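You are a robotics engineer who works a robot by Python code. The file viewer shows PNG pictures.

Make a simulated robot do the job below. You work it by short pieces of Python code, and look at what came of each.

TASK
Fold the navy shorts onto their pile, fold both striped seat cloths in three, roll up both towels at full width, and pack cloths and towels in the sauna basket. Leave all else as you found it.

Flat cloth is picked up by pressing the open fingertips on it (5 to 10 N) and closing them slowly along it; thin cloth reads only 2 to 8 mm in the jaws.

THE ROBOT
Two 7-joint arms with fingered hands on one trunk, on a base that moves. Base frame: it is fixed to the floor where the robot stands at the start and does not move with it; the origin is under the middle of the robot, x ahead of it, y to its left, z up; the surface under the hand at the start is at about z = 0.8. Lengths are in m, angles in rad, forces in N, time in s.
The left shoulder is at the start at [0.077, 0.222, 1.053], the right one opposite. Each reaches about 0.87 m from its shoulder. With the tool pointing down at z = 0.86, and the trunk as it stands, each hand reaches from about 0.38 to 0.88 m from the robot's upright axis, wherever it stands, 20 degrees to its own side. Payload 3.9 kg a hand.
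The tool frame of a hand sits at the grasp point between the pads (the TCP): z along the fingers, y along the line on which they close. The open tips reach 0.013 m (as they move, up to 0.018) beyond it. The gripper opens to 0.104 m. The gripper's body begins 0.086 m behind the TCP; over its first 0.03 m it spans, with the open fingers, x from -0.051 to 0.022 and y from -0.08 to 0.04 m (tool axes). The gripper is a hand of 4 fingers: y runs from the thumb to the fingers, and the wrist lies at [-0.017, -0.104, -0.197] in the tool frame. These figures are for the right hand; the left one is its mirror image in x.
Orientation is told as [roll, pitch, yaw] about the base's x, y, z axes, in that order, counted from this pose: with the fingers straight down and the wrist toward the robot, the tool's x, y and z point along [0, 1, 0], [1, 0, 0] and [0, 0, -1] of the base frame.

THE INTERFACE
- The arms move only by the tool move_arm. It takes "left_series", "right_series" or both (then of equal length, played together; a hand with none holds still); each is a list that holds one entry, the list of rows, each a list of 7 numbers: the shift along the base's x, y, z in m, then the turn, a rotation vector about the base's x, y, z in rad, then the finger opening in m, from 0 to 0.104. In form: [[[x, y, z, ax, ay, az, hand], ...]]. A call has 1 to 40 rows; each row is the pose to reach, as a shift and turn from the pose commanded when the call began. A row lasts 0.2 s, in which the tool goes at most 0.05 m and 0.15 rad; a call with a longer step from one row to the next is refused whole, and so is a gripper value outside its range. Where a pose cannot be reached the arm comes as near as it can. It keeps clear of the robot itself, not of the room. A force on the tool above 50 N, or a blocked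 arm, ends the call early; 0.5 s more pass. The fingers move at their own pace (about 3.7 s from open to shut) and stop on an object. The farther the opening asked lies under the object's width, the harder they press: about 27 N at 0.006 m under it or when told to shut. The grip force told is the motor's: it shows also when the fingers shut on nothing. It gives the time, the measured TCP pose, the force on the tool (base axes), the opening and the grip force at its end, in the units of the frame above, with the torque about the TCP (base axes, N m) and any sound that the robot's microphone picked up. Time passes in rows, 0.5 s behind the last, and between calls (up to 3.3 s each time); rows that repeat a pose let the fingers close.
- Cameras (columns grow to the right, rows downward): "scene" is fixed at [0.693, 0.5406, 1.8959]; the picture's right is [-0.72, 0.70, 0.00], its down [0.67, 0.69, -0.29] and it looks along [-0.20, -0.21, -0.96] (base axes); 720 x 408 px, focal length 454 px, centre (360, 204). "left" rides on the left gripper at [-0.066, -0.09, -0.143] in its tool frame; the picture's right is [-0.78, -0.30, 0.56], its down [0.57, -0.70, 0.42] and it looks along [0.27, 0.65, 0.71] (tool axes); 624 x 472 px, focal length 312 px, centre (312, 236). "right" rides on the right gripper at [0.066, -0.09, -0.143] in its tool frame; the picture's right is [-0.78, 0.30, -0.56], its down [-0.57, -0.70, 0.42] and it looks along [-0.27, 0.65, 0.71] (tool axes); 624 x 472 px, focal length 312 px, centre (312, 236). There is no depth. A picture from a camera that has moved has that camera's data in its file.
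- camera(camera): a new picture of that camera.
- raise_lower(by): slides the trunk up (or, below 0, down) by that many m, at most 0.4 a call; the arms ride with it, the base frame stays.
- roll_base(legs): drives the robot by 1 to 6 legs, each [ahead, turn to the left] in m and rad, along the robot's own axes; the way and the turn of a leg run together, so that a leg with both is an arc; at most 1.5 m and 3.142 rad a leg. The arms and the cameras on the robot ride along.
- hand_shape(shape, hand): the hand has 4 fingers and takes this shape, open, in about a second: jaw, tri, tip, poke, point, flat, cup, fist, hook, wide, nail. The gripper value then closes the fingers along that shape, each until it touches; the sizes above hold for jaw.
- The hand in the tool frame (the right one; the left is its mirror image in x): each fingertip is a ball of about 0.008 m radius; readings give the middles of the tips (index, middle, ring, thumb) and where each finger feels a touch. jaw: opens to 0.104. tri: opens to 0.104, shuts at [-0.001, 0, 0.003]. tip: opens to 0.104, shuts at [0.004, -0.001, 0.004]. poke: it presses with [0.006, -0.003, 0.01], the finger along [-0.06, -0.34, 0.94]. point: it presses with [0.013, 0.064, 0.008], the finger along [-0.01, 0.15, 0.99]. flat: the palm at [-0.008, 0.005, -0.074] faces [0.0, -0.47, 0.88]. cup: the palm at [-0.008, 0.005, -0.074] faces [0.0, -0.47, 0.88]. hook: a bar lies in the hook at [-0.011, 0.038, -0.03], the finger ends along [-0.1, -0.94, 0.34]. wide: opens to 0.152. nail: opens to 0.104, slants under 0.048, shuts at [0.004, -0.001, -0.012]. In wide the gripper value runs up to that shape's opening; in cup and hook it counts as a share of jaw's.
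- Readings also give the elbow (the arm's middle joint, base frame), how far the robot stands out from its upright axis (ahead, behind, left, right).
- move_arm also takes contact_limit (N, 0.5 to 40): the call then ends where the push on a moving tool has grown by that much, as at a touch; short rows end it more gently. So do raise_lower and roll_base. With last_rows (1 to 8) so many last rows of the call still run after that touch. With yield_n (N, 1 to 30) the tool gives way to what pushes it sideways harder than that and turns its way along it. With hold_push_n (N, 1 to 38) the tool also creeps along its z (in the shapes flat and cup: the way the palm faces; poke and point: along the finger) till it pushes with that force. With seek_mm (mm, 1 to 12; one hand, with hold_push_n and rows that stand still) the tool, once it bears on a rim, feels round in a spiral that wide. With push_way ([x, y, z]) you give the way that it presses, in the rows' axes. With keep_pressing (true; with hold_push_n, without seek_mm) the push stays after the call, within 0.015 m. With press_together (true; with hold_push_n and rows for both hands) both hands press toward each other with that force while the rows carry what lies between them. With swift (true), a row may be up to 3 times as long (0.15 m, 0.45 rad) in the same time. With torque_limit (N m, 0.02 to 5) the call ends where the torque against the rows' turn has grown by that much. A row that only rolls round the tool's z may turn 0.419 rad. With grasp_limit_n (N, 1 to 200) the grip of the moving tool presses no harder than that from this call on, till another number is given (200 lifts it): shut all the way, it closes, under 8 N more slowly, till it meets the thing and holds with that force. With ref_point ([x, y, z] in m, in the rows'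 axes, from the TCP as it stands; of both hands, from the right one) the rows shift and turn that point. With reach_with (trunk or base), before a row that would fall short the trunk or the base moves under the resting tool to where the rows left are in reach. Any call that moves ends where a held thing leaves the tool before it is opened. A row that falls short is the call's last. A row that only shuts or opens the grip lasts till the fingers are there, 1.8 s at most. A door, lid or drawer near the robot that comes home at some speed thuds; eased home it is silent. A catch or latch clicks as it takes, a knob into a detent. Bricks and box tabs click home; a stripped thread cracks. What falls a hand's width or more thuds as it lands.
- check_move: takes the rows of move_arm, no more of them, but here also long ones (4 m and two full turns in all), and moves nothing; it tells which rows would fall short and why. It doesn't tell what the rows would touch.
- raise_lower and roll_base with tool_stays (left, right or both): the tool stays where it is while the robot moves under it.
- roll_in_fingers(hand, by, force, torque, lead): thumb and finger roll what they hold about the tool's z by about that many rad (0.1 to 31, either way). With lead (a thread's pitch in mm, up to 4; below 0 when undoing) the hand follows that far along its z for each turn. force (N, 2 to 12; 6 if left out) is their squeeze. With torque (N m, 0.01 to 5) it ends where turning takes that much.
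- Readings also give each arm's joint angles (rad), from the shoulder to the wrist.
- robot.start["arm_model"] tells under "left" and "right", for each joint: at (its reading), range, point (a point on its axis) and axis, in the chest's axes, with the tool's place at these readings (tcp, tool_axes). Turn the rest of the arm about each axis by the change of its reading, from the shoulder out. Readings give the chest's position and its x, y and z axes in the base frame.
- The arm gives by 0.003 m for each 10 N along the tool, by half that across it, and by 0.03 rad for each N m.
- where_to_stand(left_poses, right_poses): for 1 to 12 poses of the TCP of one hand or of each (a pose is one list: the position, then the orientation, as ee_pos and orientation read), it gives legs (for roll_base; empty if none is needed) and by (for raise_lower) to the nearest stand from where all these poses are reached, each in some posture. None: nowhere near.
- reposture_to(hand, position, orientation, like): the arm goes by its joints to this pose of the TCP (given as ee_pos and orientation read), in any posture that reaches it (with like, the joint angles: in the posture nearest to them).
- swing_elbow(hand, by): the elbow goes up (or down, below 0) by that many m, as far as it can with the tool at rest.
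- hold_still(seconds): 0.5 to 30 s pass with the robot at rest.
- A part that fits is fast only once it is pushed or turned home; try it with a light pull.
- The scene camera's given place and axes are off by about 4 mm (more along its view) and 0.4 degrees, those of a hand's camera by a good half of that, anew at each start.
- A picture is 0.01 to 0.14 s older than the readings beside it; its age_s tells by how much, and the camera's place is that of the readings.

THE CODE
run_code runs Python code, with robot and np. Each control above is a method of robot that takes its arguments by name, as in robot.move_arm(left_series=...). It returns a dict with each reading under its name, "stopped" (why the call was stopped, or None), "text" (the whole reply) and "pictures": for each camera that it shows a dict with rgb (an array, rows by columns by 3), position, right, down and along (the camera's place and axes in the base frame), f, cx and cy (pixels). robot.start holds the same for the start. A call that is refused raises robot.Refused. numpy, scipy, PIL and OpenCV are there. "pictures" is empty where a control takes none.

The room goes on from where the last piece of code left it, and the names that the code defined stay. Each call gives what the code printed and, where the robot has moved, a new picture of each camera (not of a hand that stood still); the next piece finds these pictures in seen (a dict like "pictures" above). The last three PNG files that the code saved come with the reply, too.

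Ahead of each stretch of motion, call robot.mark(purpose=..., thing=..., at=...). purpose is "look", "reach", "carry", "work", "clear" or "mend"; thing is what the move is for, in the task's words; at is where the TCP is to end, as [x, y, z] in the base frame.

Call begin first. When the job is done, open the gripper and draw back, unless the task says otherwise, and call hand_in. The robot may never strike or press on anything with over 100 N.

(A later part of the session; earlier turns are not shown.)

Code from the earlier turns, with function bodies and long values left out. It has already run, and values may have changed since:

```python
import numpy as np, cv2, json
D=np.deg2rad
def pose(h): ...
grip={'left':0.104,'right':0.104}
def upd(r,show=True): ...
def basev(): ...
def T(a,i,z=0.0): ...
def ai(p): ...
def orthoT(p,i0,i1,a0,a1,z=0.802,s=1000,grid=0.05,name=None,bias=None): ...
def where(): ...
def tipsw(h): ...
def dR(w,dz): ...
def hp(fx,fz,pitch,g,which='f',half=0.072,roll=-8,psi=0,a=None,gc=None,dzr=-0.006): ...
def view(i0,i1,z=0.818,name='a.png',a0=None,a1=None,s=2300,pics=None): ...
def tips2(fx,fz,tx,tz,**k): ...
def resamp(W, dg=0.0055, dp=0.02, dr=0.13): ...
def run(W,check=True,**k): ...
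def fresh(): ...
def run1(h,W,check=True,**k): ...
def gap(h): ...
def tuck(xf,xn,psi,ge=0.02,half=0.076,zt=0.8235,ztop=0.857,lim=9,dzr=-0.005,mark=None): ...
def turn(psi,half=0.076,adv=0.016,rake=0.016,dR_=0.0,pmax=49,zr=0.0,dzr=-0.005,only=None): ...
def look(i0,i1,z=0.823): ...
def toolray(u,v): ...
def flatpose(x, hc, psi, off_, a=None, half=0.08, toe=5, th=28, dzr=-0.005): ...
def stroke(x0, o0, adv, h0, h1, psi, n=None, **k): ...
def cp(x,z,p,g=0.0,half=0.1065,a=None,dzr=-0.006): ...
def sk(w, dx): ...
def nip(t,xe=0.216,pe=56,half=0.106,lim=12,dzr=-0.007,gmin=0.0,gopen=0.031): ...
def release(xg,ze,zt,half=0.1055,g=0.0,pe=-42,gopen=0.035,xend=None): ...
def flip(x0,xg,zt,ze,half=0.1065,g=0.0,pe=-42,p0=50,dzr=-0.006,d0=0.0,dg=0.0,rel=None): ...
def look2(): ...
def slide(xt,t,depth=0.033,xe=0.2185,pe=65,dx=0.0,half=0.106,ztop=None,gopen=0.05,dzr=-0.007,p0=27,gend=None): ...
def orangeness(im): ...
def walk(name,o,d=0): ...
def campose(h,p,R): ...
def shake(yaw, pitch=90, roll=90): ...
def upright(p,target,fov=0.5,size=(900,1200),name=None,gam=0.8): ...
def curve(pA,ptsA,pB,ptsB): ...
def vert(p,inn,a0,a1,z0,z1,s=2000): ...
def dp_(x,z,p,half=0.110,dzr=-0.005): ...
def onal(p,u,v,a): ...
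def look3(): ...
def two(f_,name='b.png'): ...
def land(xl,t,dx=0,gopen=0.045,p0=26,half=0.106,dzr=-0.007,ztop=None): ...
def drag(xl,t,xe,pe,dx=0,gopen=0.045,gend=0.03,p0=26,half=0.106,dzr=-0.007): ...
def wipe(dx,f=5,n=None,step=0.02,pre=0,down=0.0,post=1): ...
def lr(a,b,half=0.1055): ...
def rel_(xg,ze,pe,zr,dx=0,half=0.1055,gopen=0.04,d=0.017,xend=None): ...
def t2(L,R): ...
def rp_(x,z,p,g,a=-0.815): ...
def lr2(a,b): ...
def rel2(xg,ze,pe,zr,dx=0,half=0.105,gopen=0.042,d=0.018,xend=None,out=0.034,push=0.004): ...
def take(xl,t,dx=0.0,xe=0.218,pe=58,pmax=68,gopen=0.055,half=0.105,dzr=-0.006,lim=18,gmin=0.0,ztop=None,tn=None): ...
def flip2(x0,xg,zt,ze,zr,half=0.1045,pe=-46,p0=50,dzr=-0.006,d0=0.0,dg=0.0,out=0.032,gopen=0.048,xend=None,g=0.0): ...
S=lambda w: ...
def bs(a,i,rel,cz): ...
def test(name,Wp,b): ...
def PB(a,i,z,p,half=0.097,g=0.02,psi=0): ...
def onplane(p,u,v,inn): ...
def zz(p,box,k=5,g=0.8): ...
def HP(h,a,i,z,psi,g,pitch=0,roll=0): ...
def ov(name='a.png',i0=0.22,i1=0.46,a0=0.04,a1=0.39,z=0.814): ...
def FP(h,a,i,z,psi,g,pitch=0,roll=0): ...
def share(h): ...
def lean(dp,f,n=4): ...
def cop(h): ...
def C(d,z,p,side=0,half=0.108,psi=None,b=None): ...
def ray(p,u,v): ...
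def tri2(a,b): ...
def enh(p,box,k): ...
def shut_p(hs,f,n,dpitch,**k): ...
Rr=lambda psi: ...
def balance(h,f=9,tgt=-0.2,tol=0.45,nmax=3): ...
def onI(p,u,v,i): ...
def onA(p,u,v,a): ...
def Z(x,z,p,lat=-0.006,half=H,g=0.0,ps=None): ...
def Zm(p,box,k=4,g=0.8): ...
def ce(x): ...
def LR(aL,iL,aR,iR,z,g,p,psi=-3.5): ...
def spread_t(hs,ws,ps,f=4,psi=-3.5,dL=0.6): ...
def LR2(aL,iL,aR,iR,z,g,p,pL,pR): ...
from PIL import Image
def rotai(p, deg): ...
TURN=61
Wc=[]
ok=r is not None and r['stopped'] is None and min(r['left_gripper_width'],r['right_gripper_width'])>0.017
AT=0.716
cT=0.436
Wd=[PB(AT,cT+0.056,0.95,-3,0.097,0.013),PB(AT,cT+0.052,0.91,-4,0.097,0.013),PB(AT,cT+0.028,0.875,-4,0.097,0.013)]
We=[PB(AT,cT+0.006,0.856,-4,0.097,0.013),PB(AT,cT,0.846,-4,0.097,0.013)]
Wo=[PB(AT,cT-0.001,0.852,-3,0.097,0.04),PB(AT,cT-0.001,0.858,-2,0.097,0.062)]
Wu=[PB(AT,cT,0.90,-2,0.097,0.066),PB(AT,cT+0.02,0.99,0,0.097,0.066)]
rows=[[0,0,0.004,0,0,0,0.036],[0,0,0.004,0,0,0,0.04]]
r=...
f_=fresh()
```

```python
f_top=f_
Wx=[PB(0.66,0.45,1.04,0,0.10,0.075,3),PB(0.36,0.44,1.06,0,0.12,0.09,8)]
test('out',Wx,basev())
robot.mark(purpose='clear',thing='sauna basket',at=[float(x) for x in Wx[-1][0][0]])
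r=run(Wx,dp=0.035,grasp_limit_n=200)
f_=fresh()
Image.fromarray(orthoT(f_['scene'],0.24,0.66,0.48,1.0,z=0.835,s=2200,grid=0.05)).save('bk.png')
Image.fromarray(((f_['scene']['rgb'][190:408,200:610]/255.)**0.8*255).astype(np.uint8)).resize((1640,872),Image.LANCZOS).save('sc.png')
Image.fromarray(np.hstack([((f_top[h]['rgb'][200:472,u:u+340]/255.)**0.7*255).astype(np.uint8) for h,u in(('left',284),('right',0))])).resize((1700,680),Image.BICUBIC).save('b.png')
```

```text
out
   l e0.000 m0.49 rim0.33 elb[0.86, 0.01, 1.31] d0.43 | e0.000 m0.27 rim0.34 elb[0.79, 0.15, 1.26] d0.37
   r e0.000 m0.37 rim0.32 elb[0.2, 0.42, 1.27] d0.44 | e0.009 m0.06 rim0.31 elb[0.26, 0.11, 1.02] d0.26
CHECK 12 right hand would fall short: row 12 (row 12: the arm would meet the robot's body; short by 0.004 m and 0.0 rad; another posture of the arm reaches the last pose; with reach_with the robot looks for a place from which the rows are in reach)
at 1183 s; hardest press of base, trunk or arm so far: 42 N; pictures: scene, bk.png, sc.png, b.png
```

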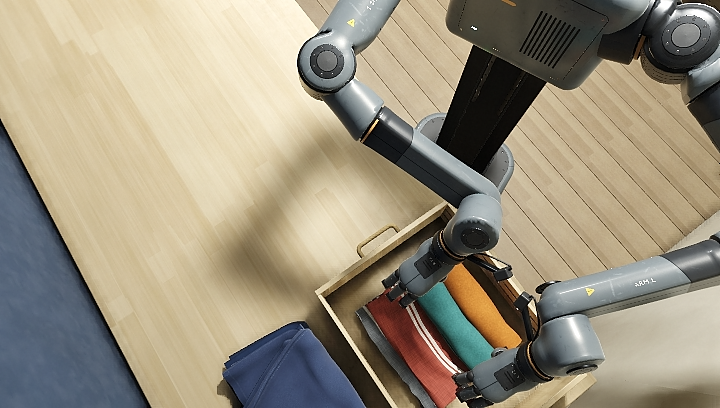

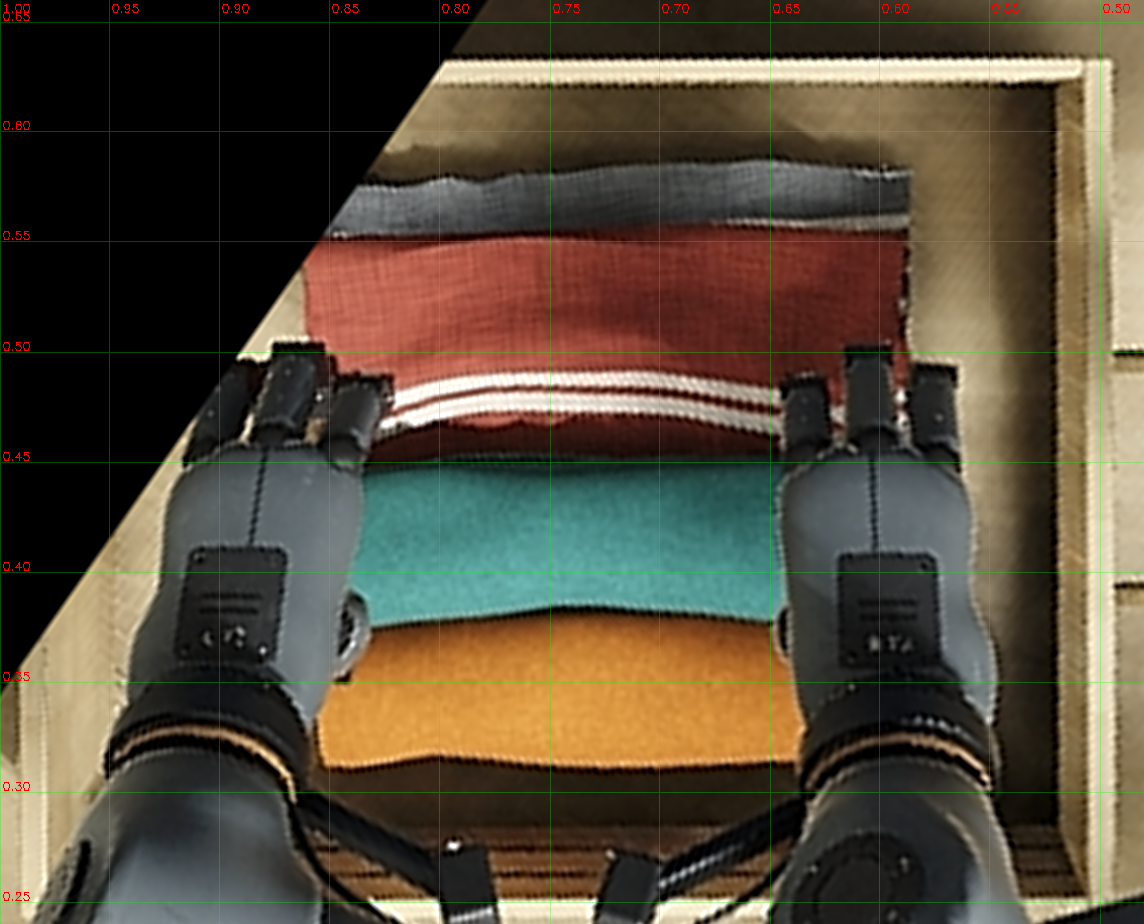

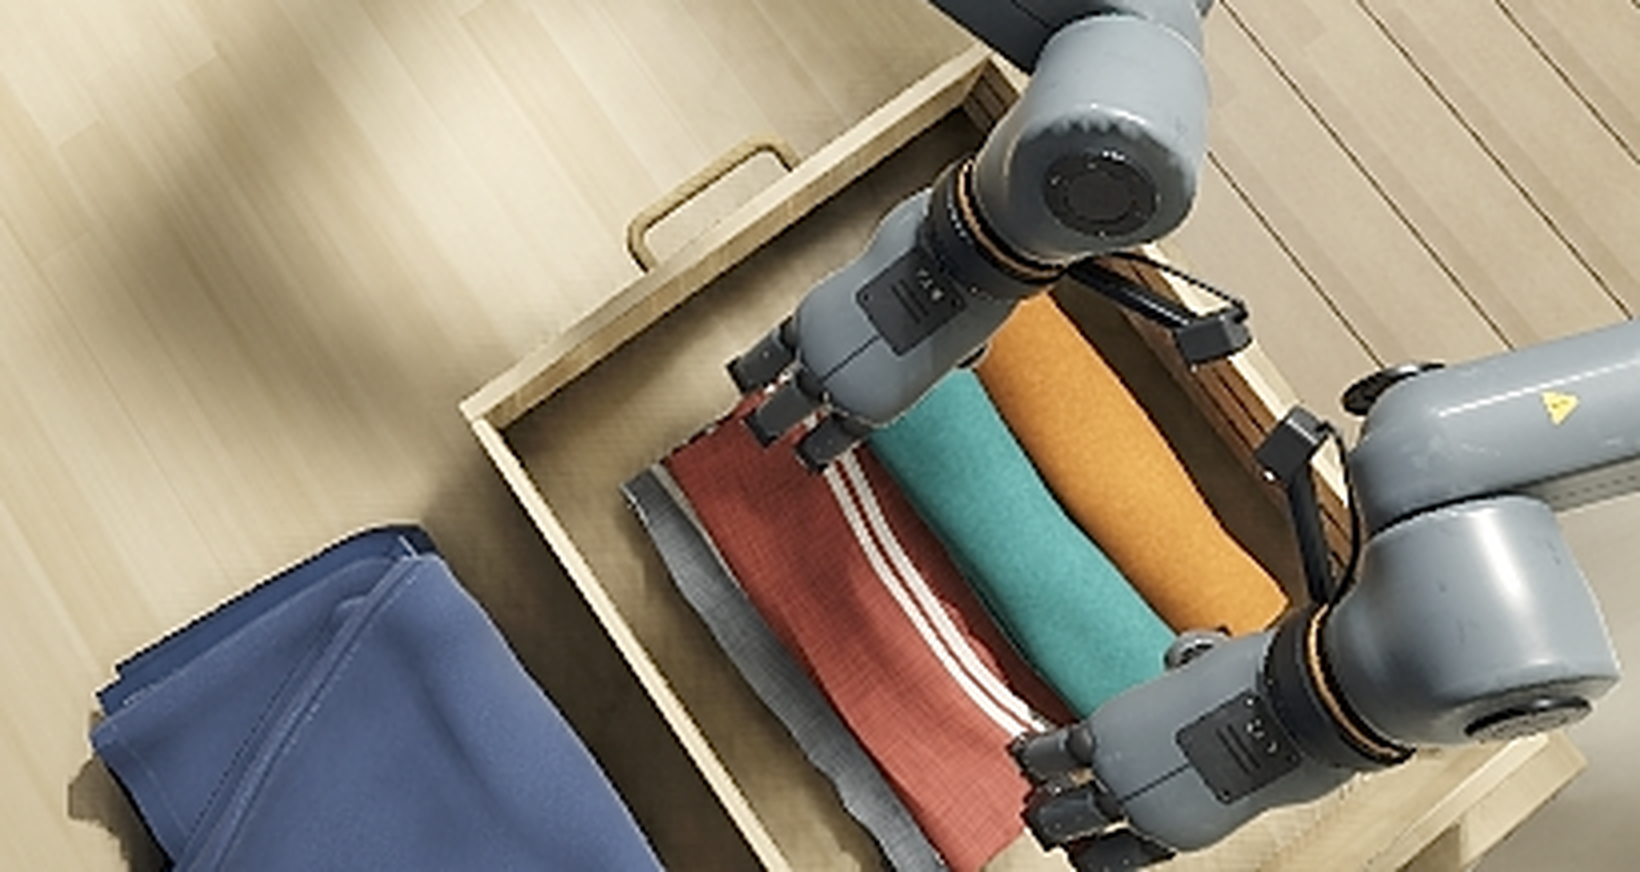

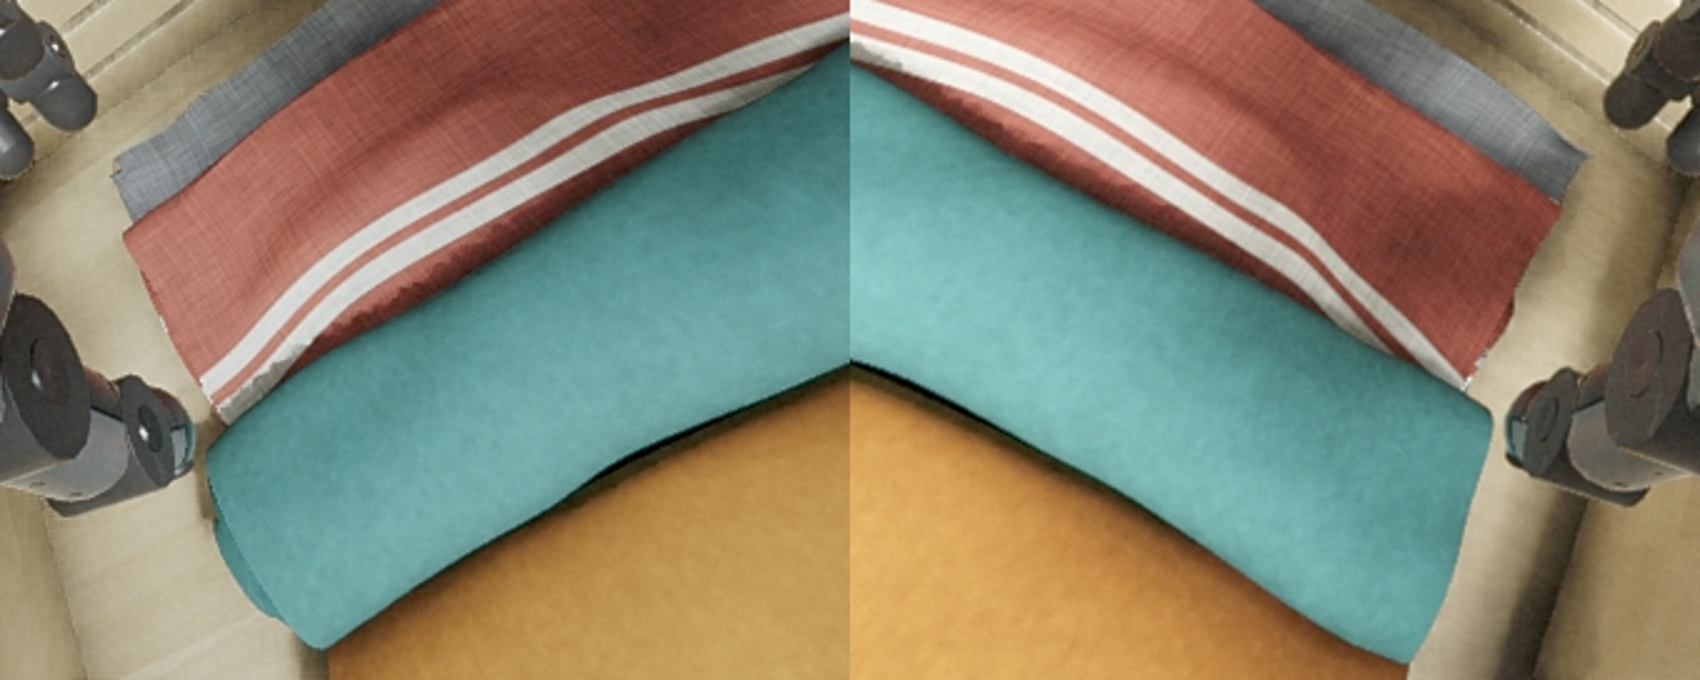

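```python
Wx=[PB(0.69,0.44,1.04,0,0.11,0.075,5),(HP('left',0.80,0.20,1.07,28,0.09),HP('right',0.40,0.47,1.07,15,0.09))]
test('out',Wx,basev())
robot.mark(purpose='clear',thing='sauna basket',at=[float(x) for x in Wx[-1][0][0]])
r=run(Wx,dp=0.035,grasp_limit_n=200)
f_=fresh()
Image.fromarray(orthoT(f_['scene'],0.24,0.66,0.48,1.0,z=0.835,s=2200,grid=0.05)).save('bk.png')
Image.fromarray(((f_['scene']['rgb'][190:408,200:610]/255.)**0.8*255).astype(np.uint8)).resize((1640,872),Image.LANCZOS).save('sc.png')
```

```text
out
   l e0.000 m0.51 rim0.33 elb[0.86, -0.01, 1.32] d0.44 | e0.018 m0.06 rim0.38 elb[0.74, -0.14, 1.51] d0.26
   r e0.000 m0.39 rim0.32 elb[0.21, 0.42, 1.27] d0.45 | e0.000 m0.06 rim0.38 elb[0.01, 0.38, 1.27] d0.31
CHECK 9 left hand would fall short: row 9 (row 9: joint 1, 4 at its end (1 is at the shoulder); short by 0.035 m and 0.052 rad; another posture of the arm reaches the last pose; with reach_with the robot looks for a place from which the rows are in reach)
at 1183 s; hardest press of base, trunk or arm so far: 42 N; pictures: scene, bk.png, sc.png
```

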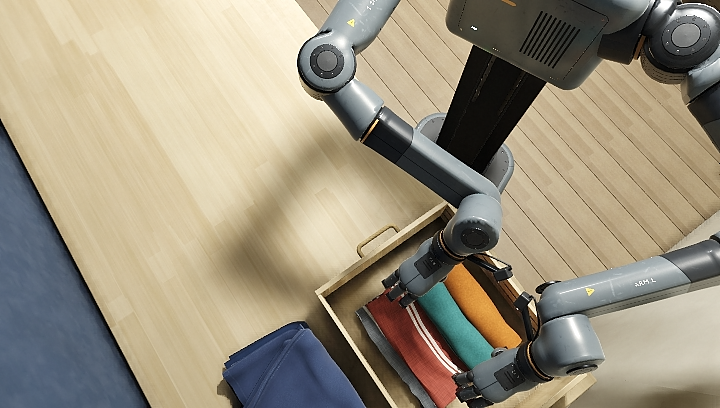

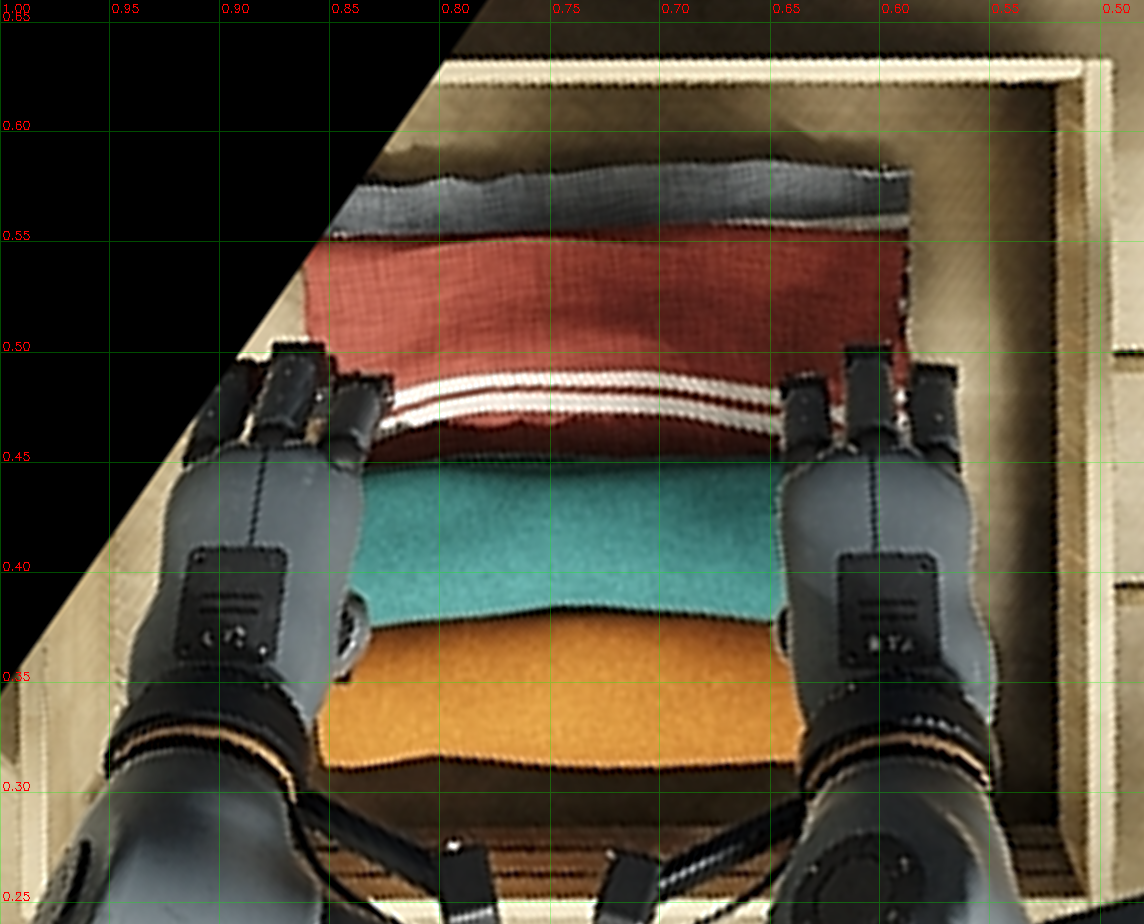

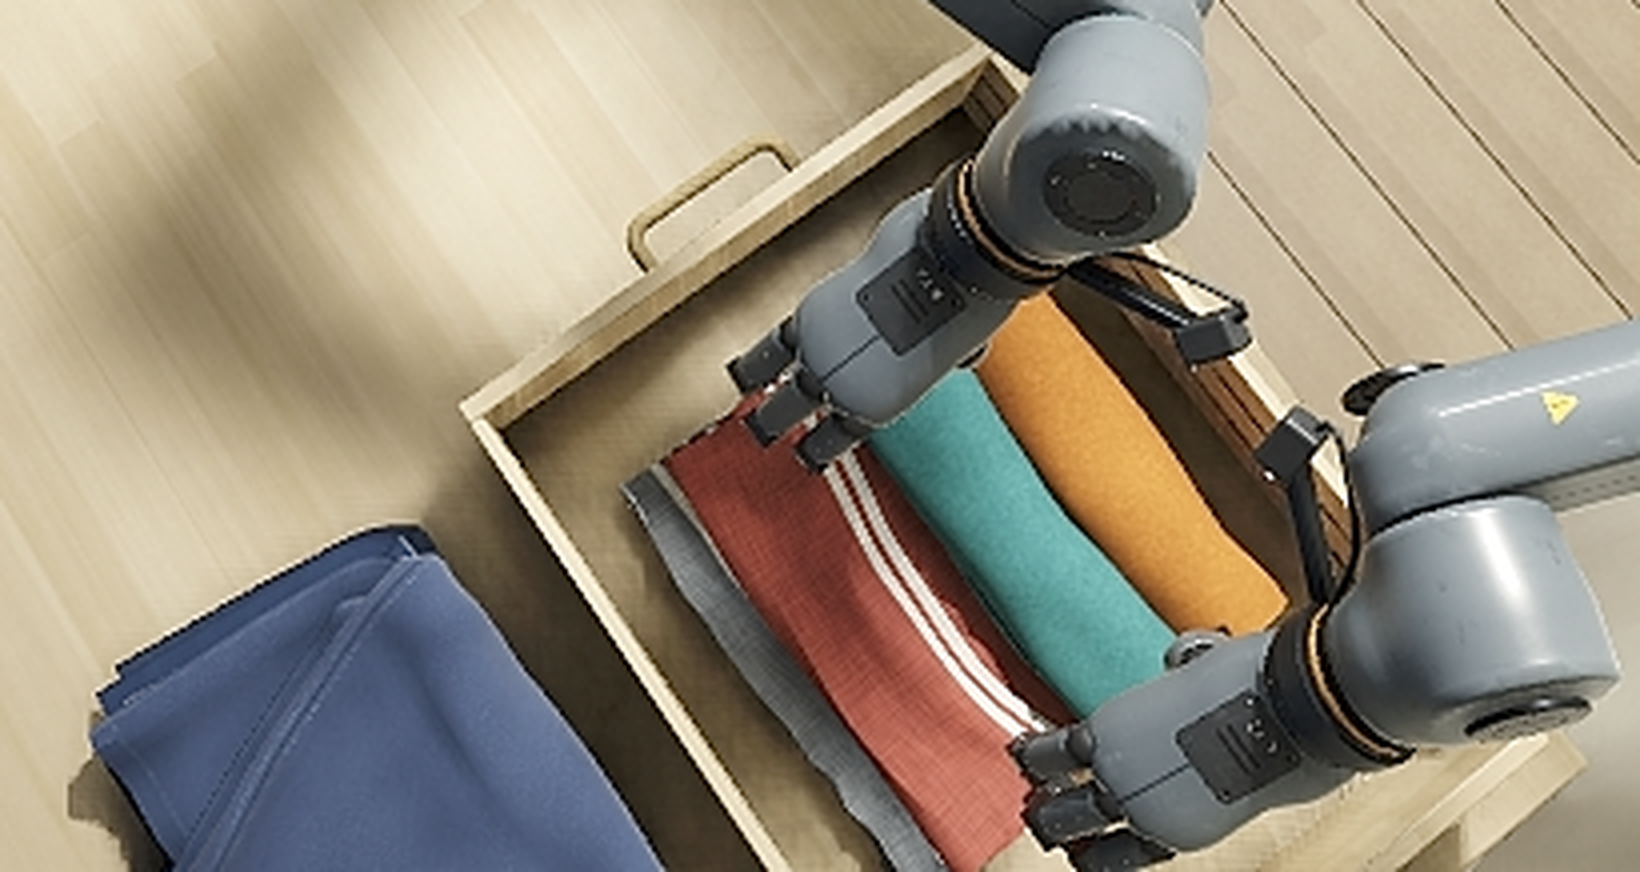

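```python
pe=rotai(ai(pose('left')[0])[:2],-58)
robot.mark(purpose='clear',thing='sauna basket',at=[float(x) for x in T(pe[0],pe[1],0.99)])
r=upd(robot.roll_base(legs=[[0,float(D(-58))]]))
where()
f_=fresh()
Image.fromarray(orthoT(f_['scene'],0.24,0.66,0.48,1.0,z=0.835,s=2200,grid=0.05)).save('bk.png')
Image.fromarray(((f_['scene']['rgb'][190:408,200:610]/255.)**0.8*255).astype(np.uint8)).resize((1640,872),Image.LANCZOS).save('sc.png')
Image.fromarray(np.vstack([robot.start['pictures']['scene']['rgb'],f_['scene']['rgb']])).resize((1080,1224),Image.LANCZOS).save('cmp.png')
```

```text
t 1186.2 stopped: None base [0.0204, 0.3353, -0.784] chest z 1.2908
  left [0.6483, 0.0631, 0.9904] [ -0.   0. -68.] F [-0.3, -0.4, 0.5] w 0.0645 g 0.0
  right [0.4691, -0.0085, 0.9838] [ -0.  -0. -68.] F [0.8, 0.3, -0.5] w 0.0649 g 0.1
base [ 0.334 -0.032] rel -35.9 chest 1.2908 elbows [0.562 0.442 1.292] [-0.077  0.134  1.243]
at 1186 s; hardest press of base, trunk or arm so far: 42 N; pictures: scene, right, left, bk.png, sc.png, cmp.png
```

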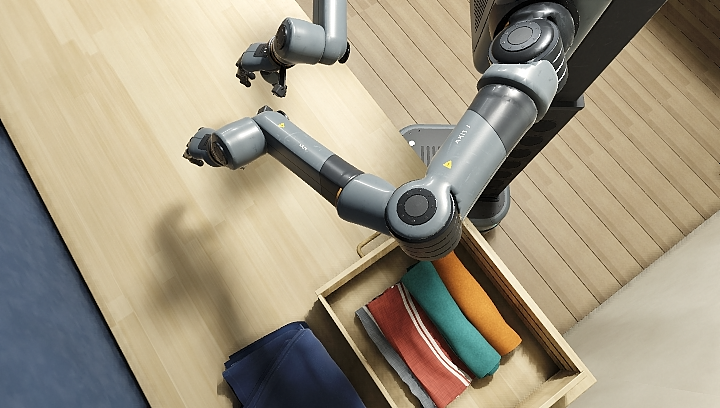

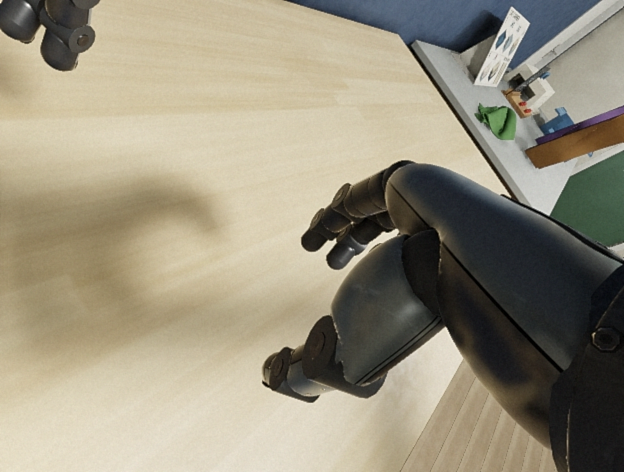

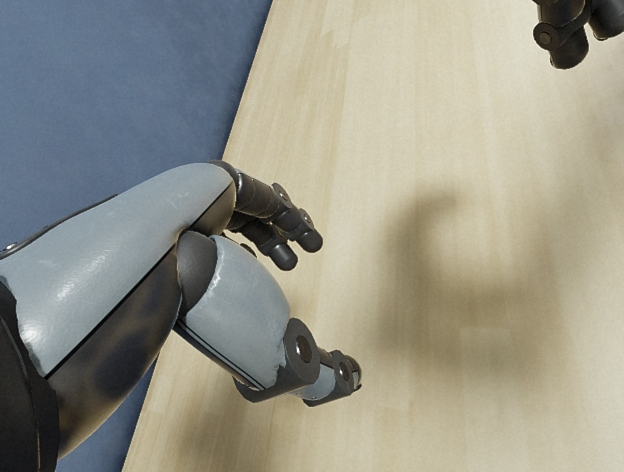

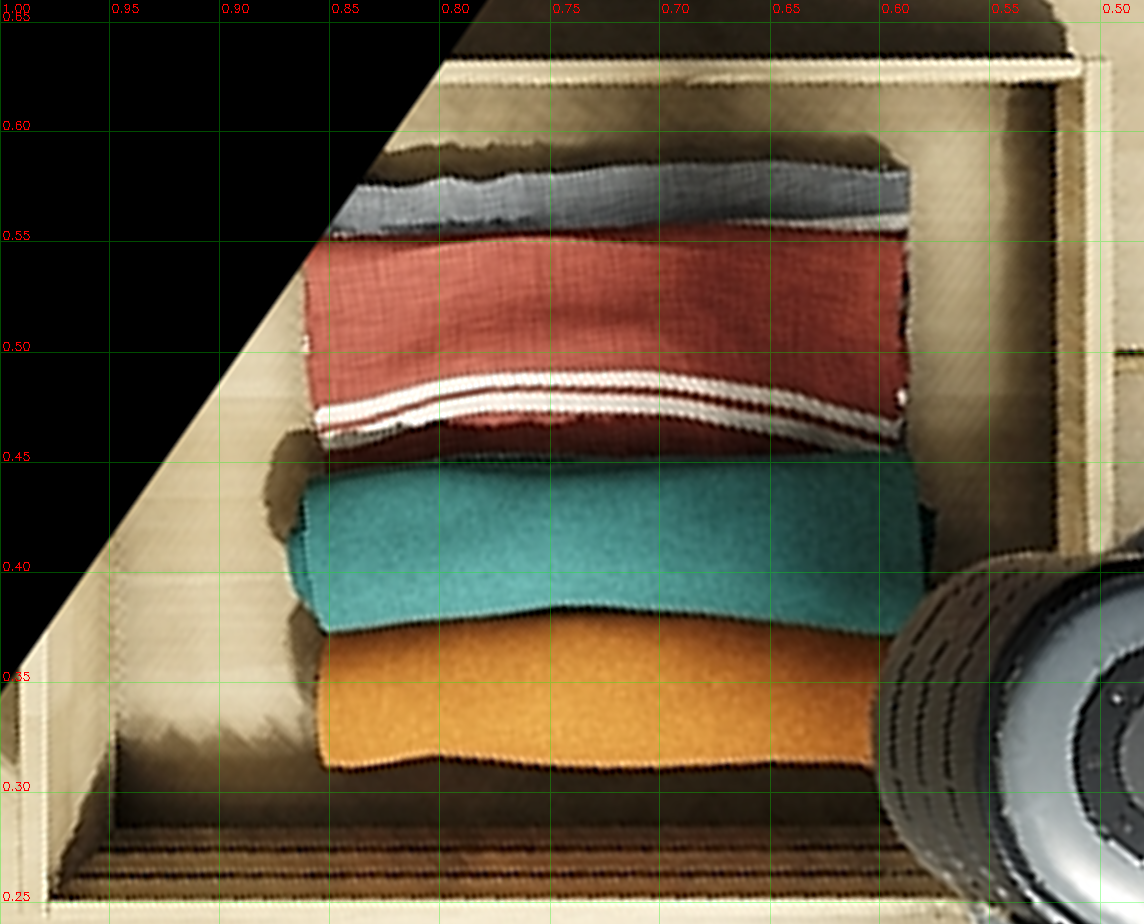

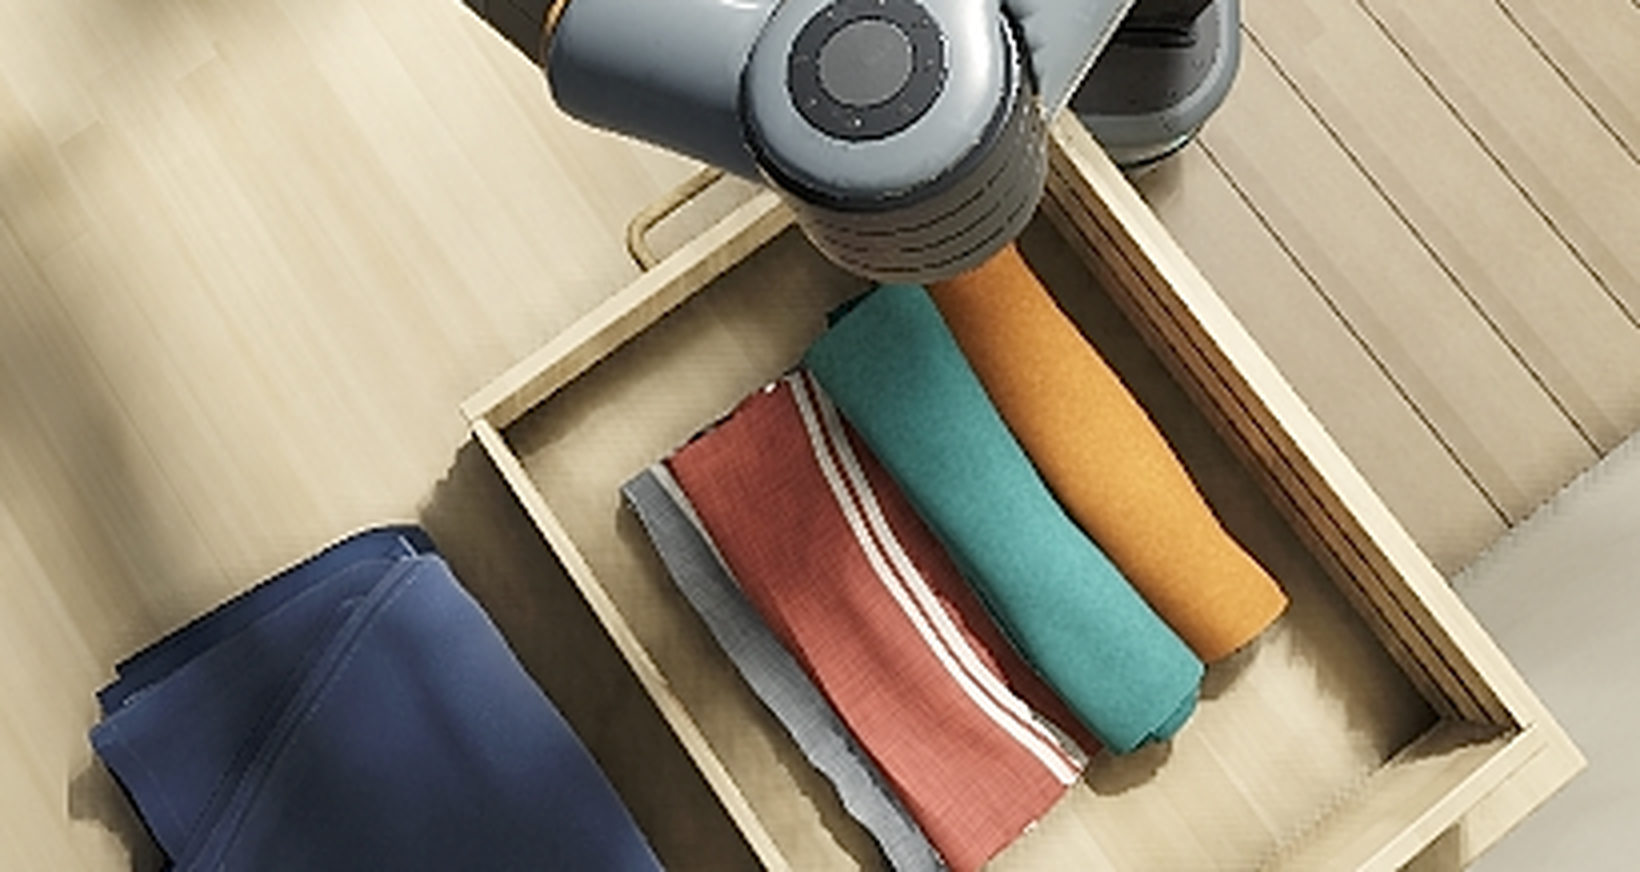

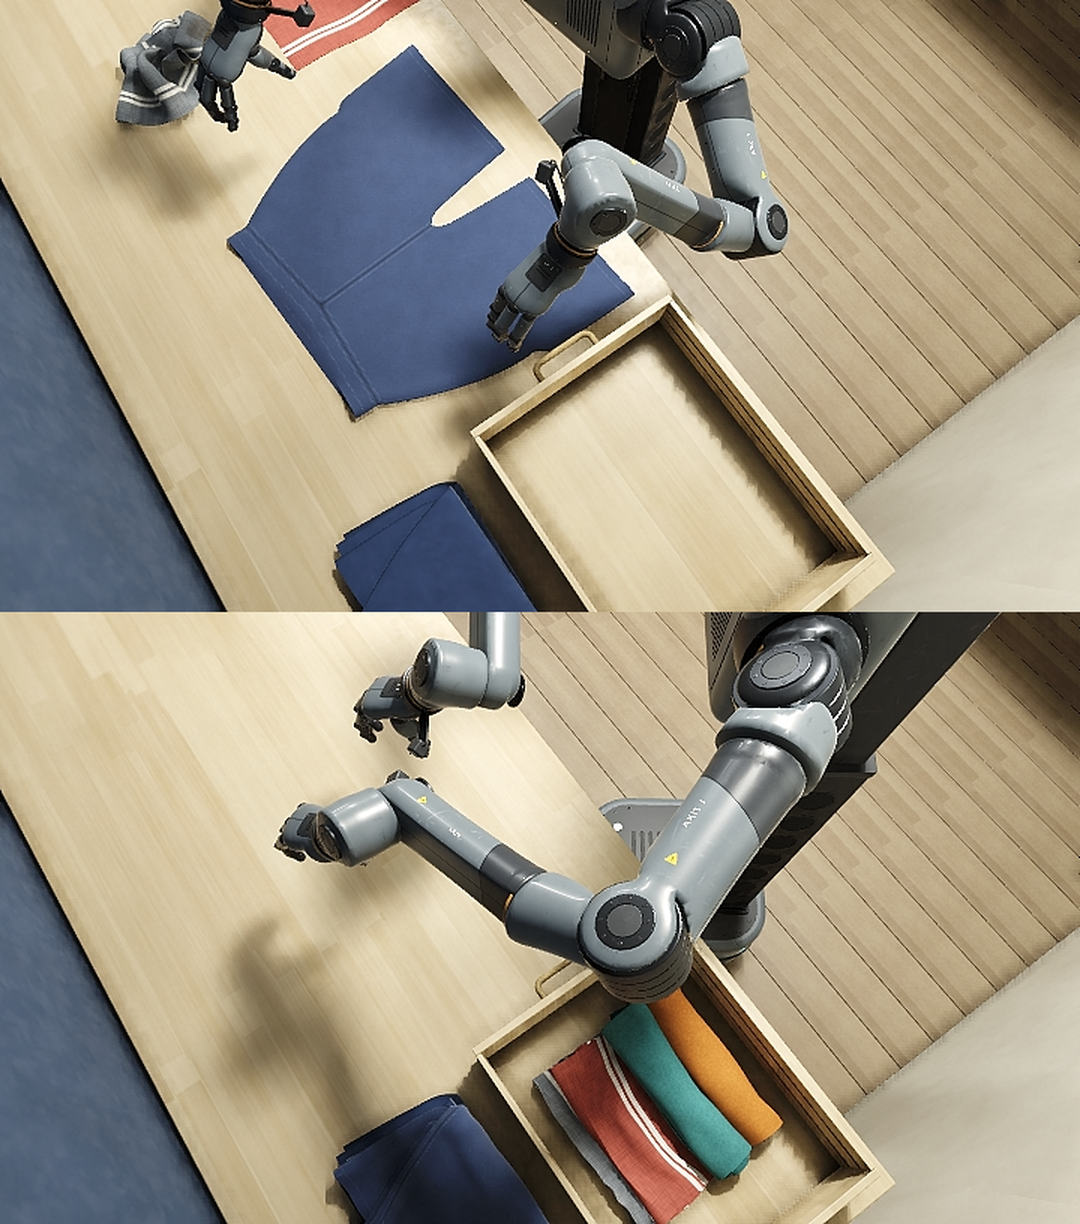

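Request:
hand_in()

```text
Handed in.
```

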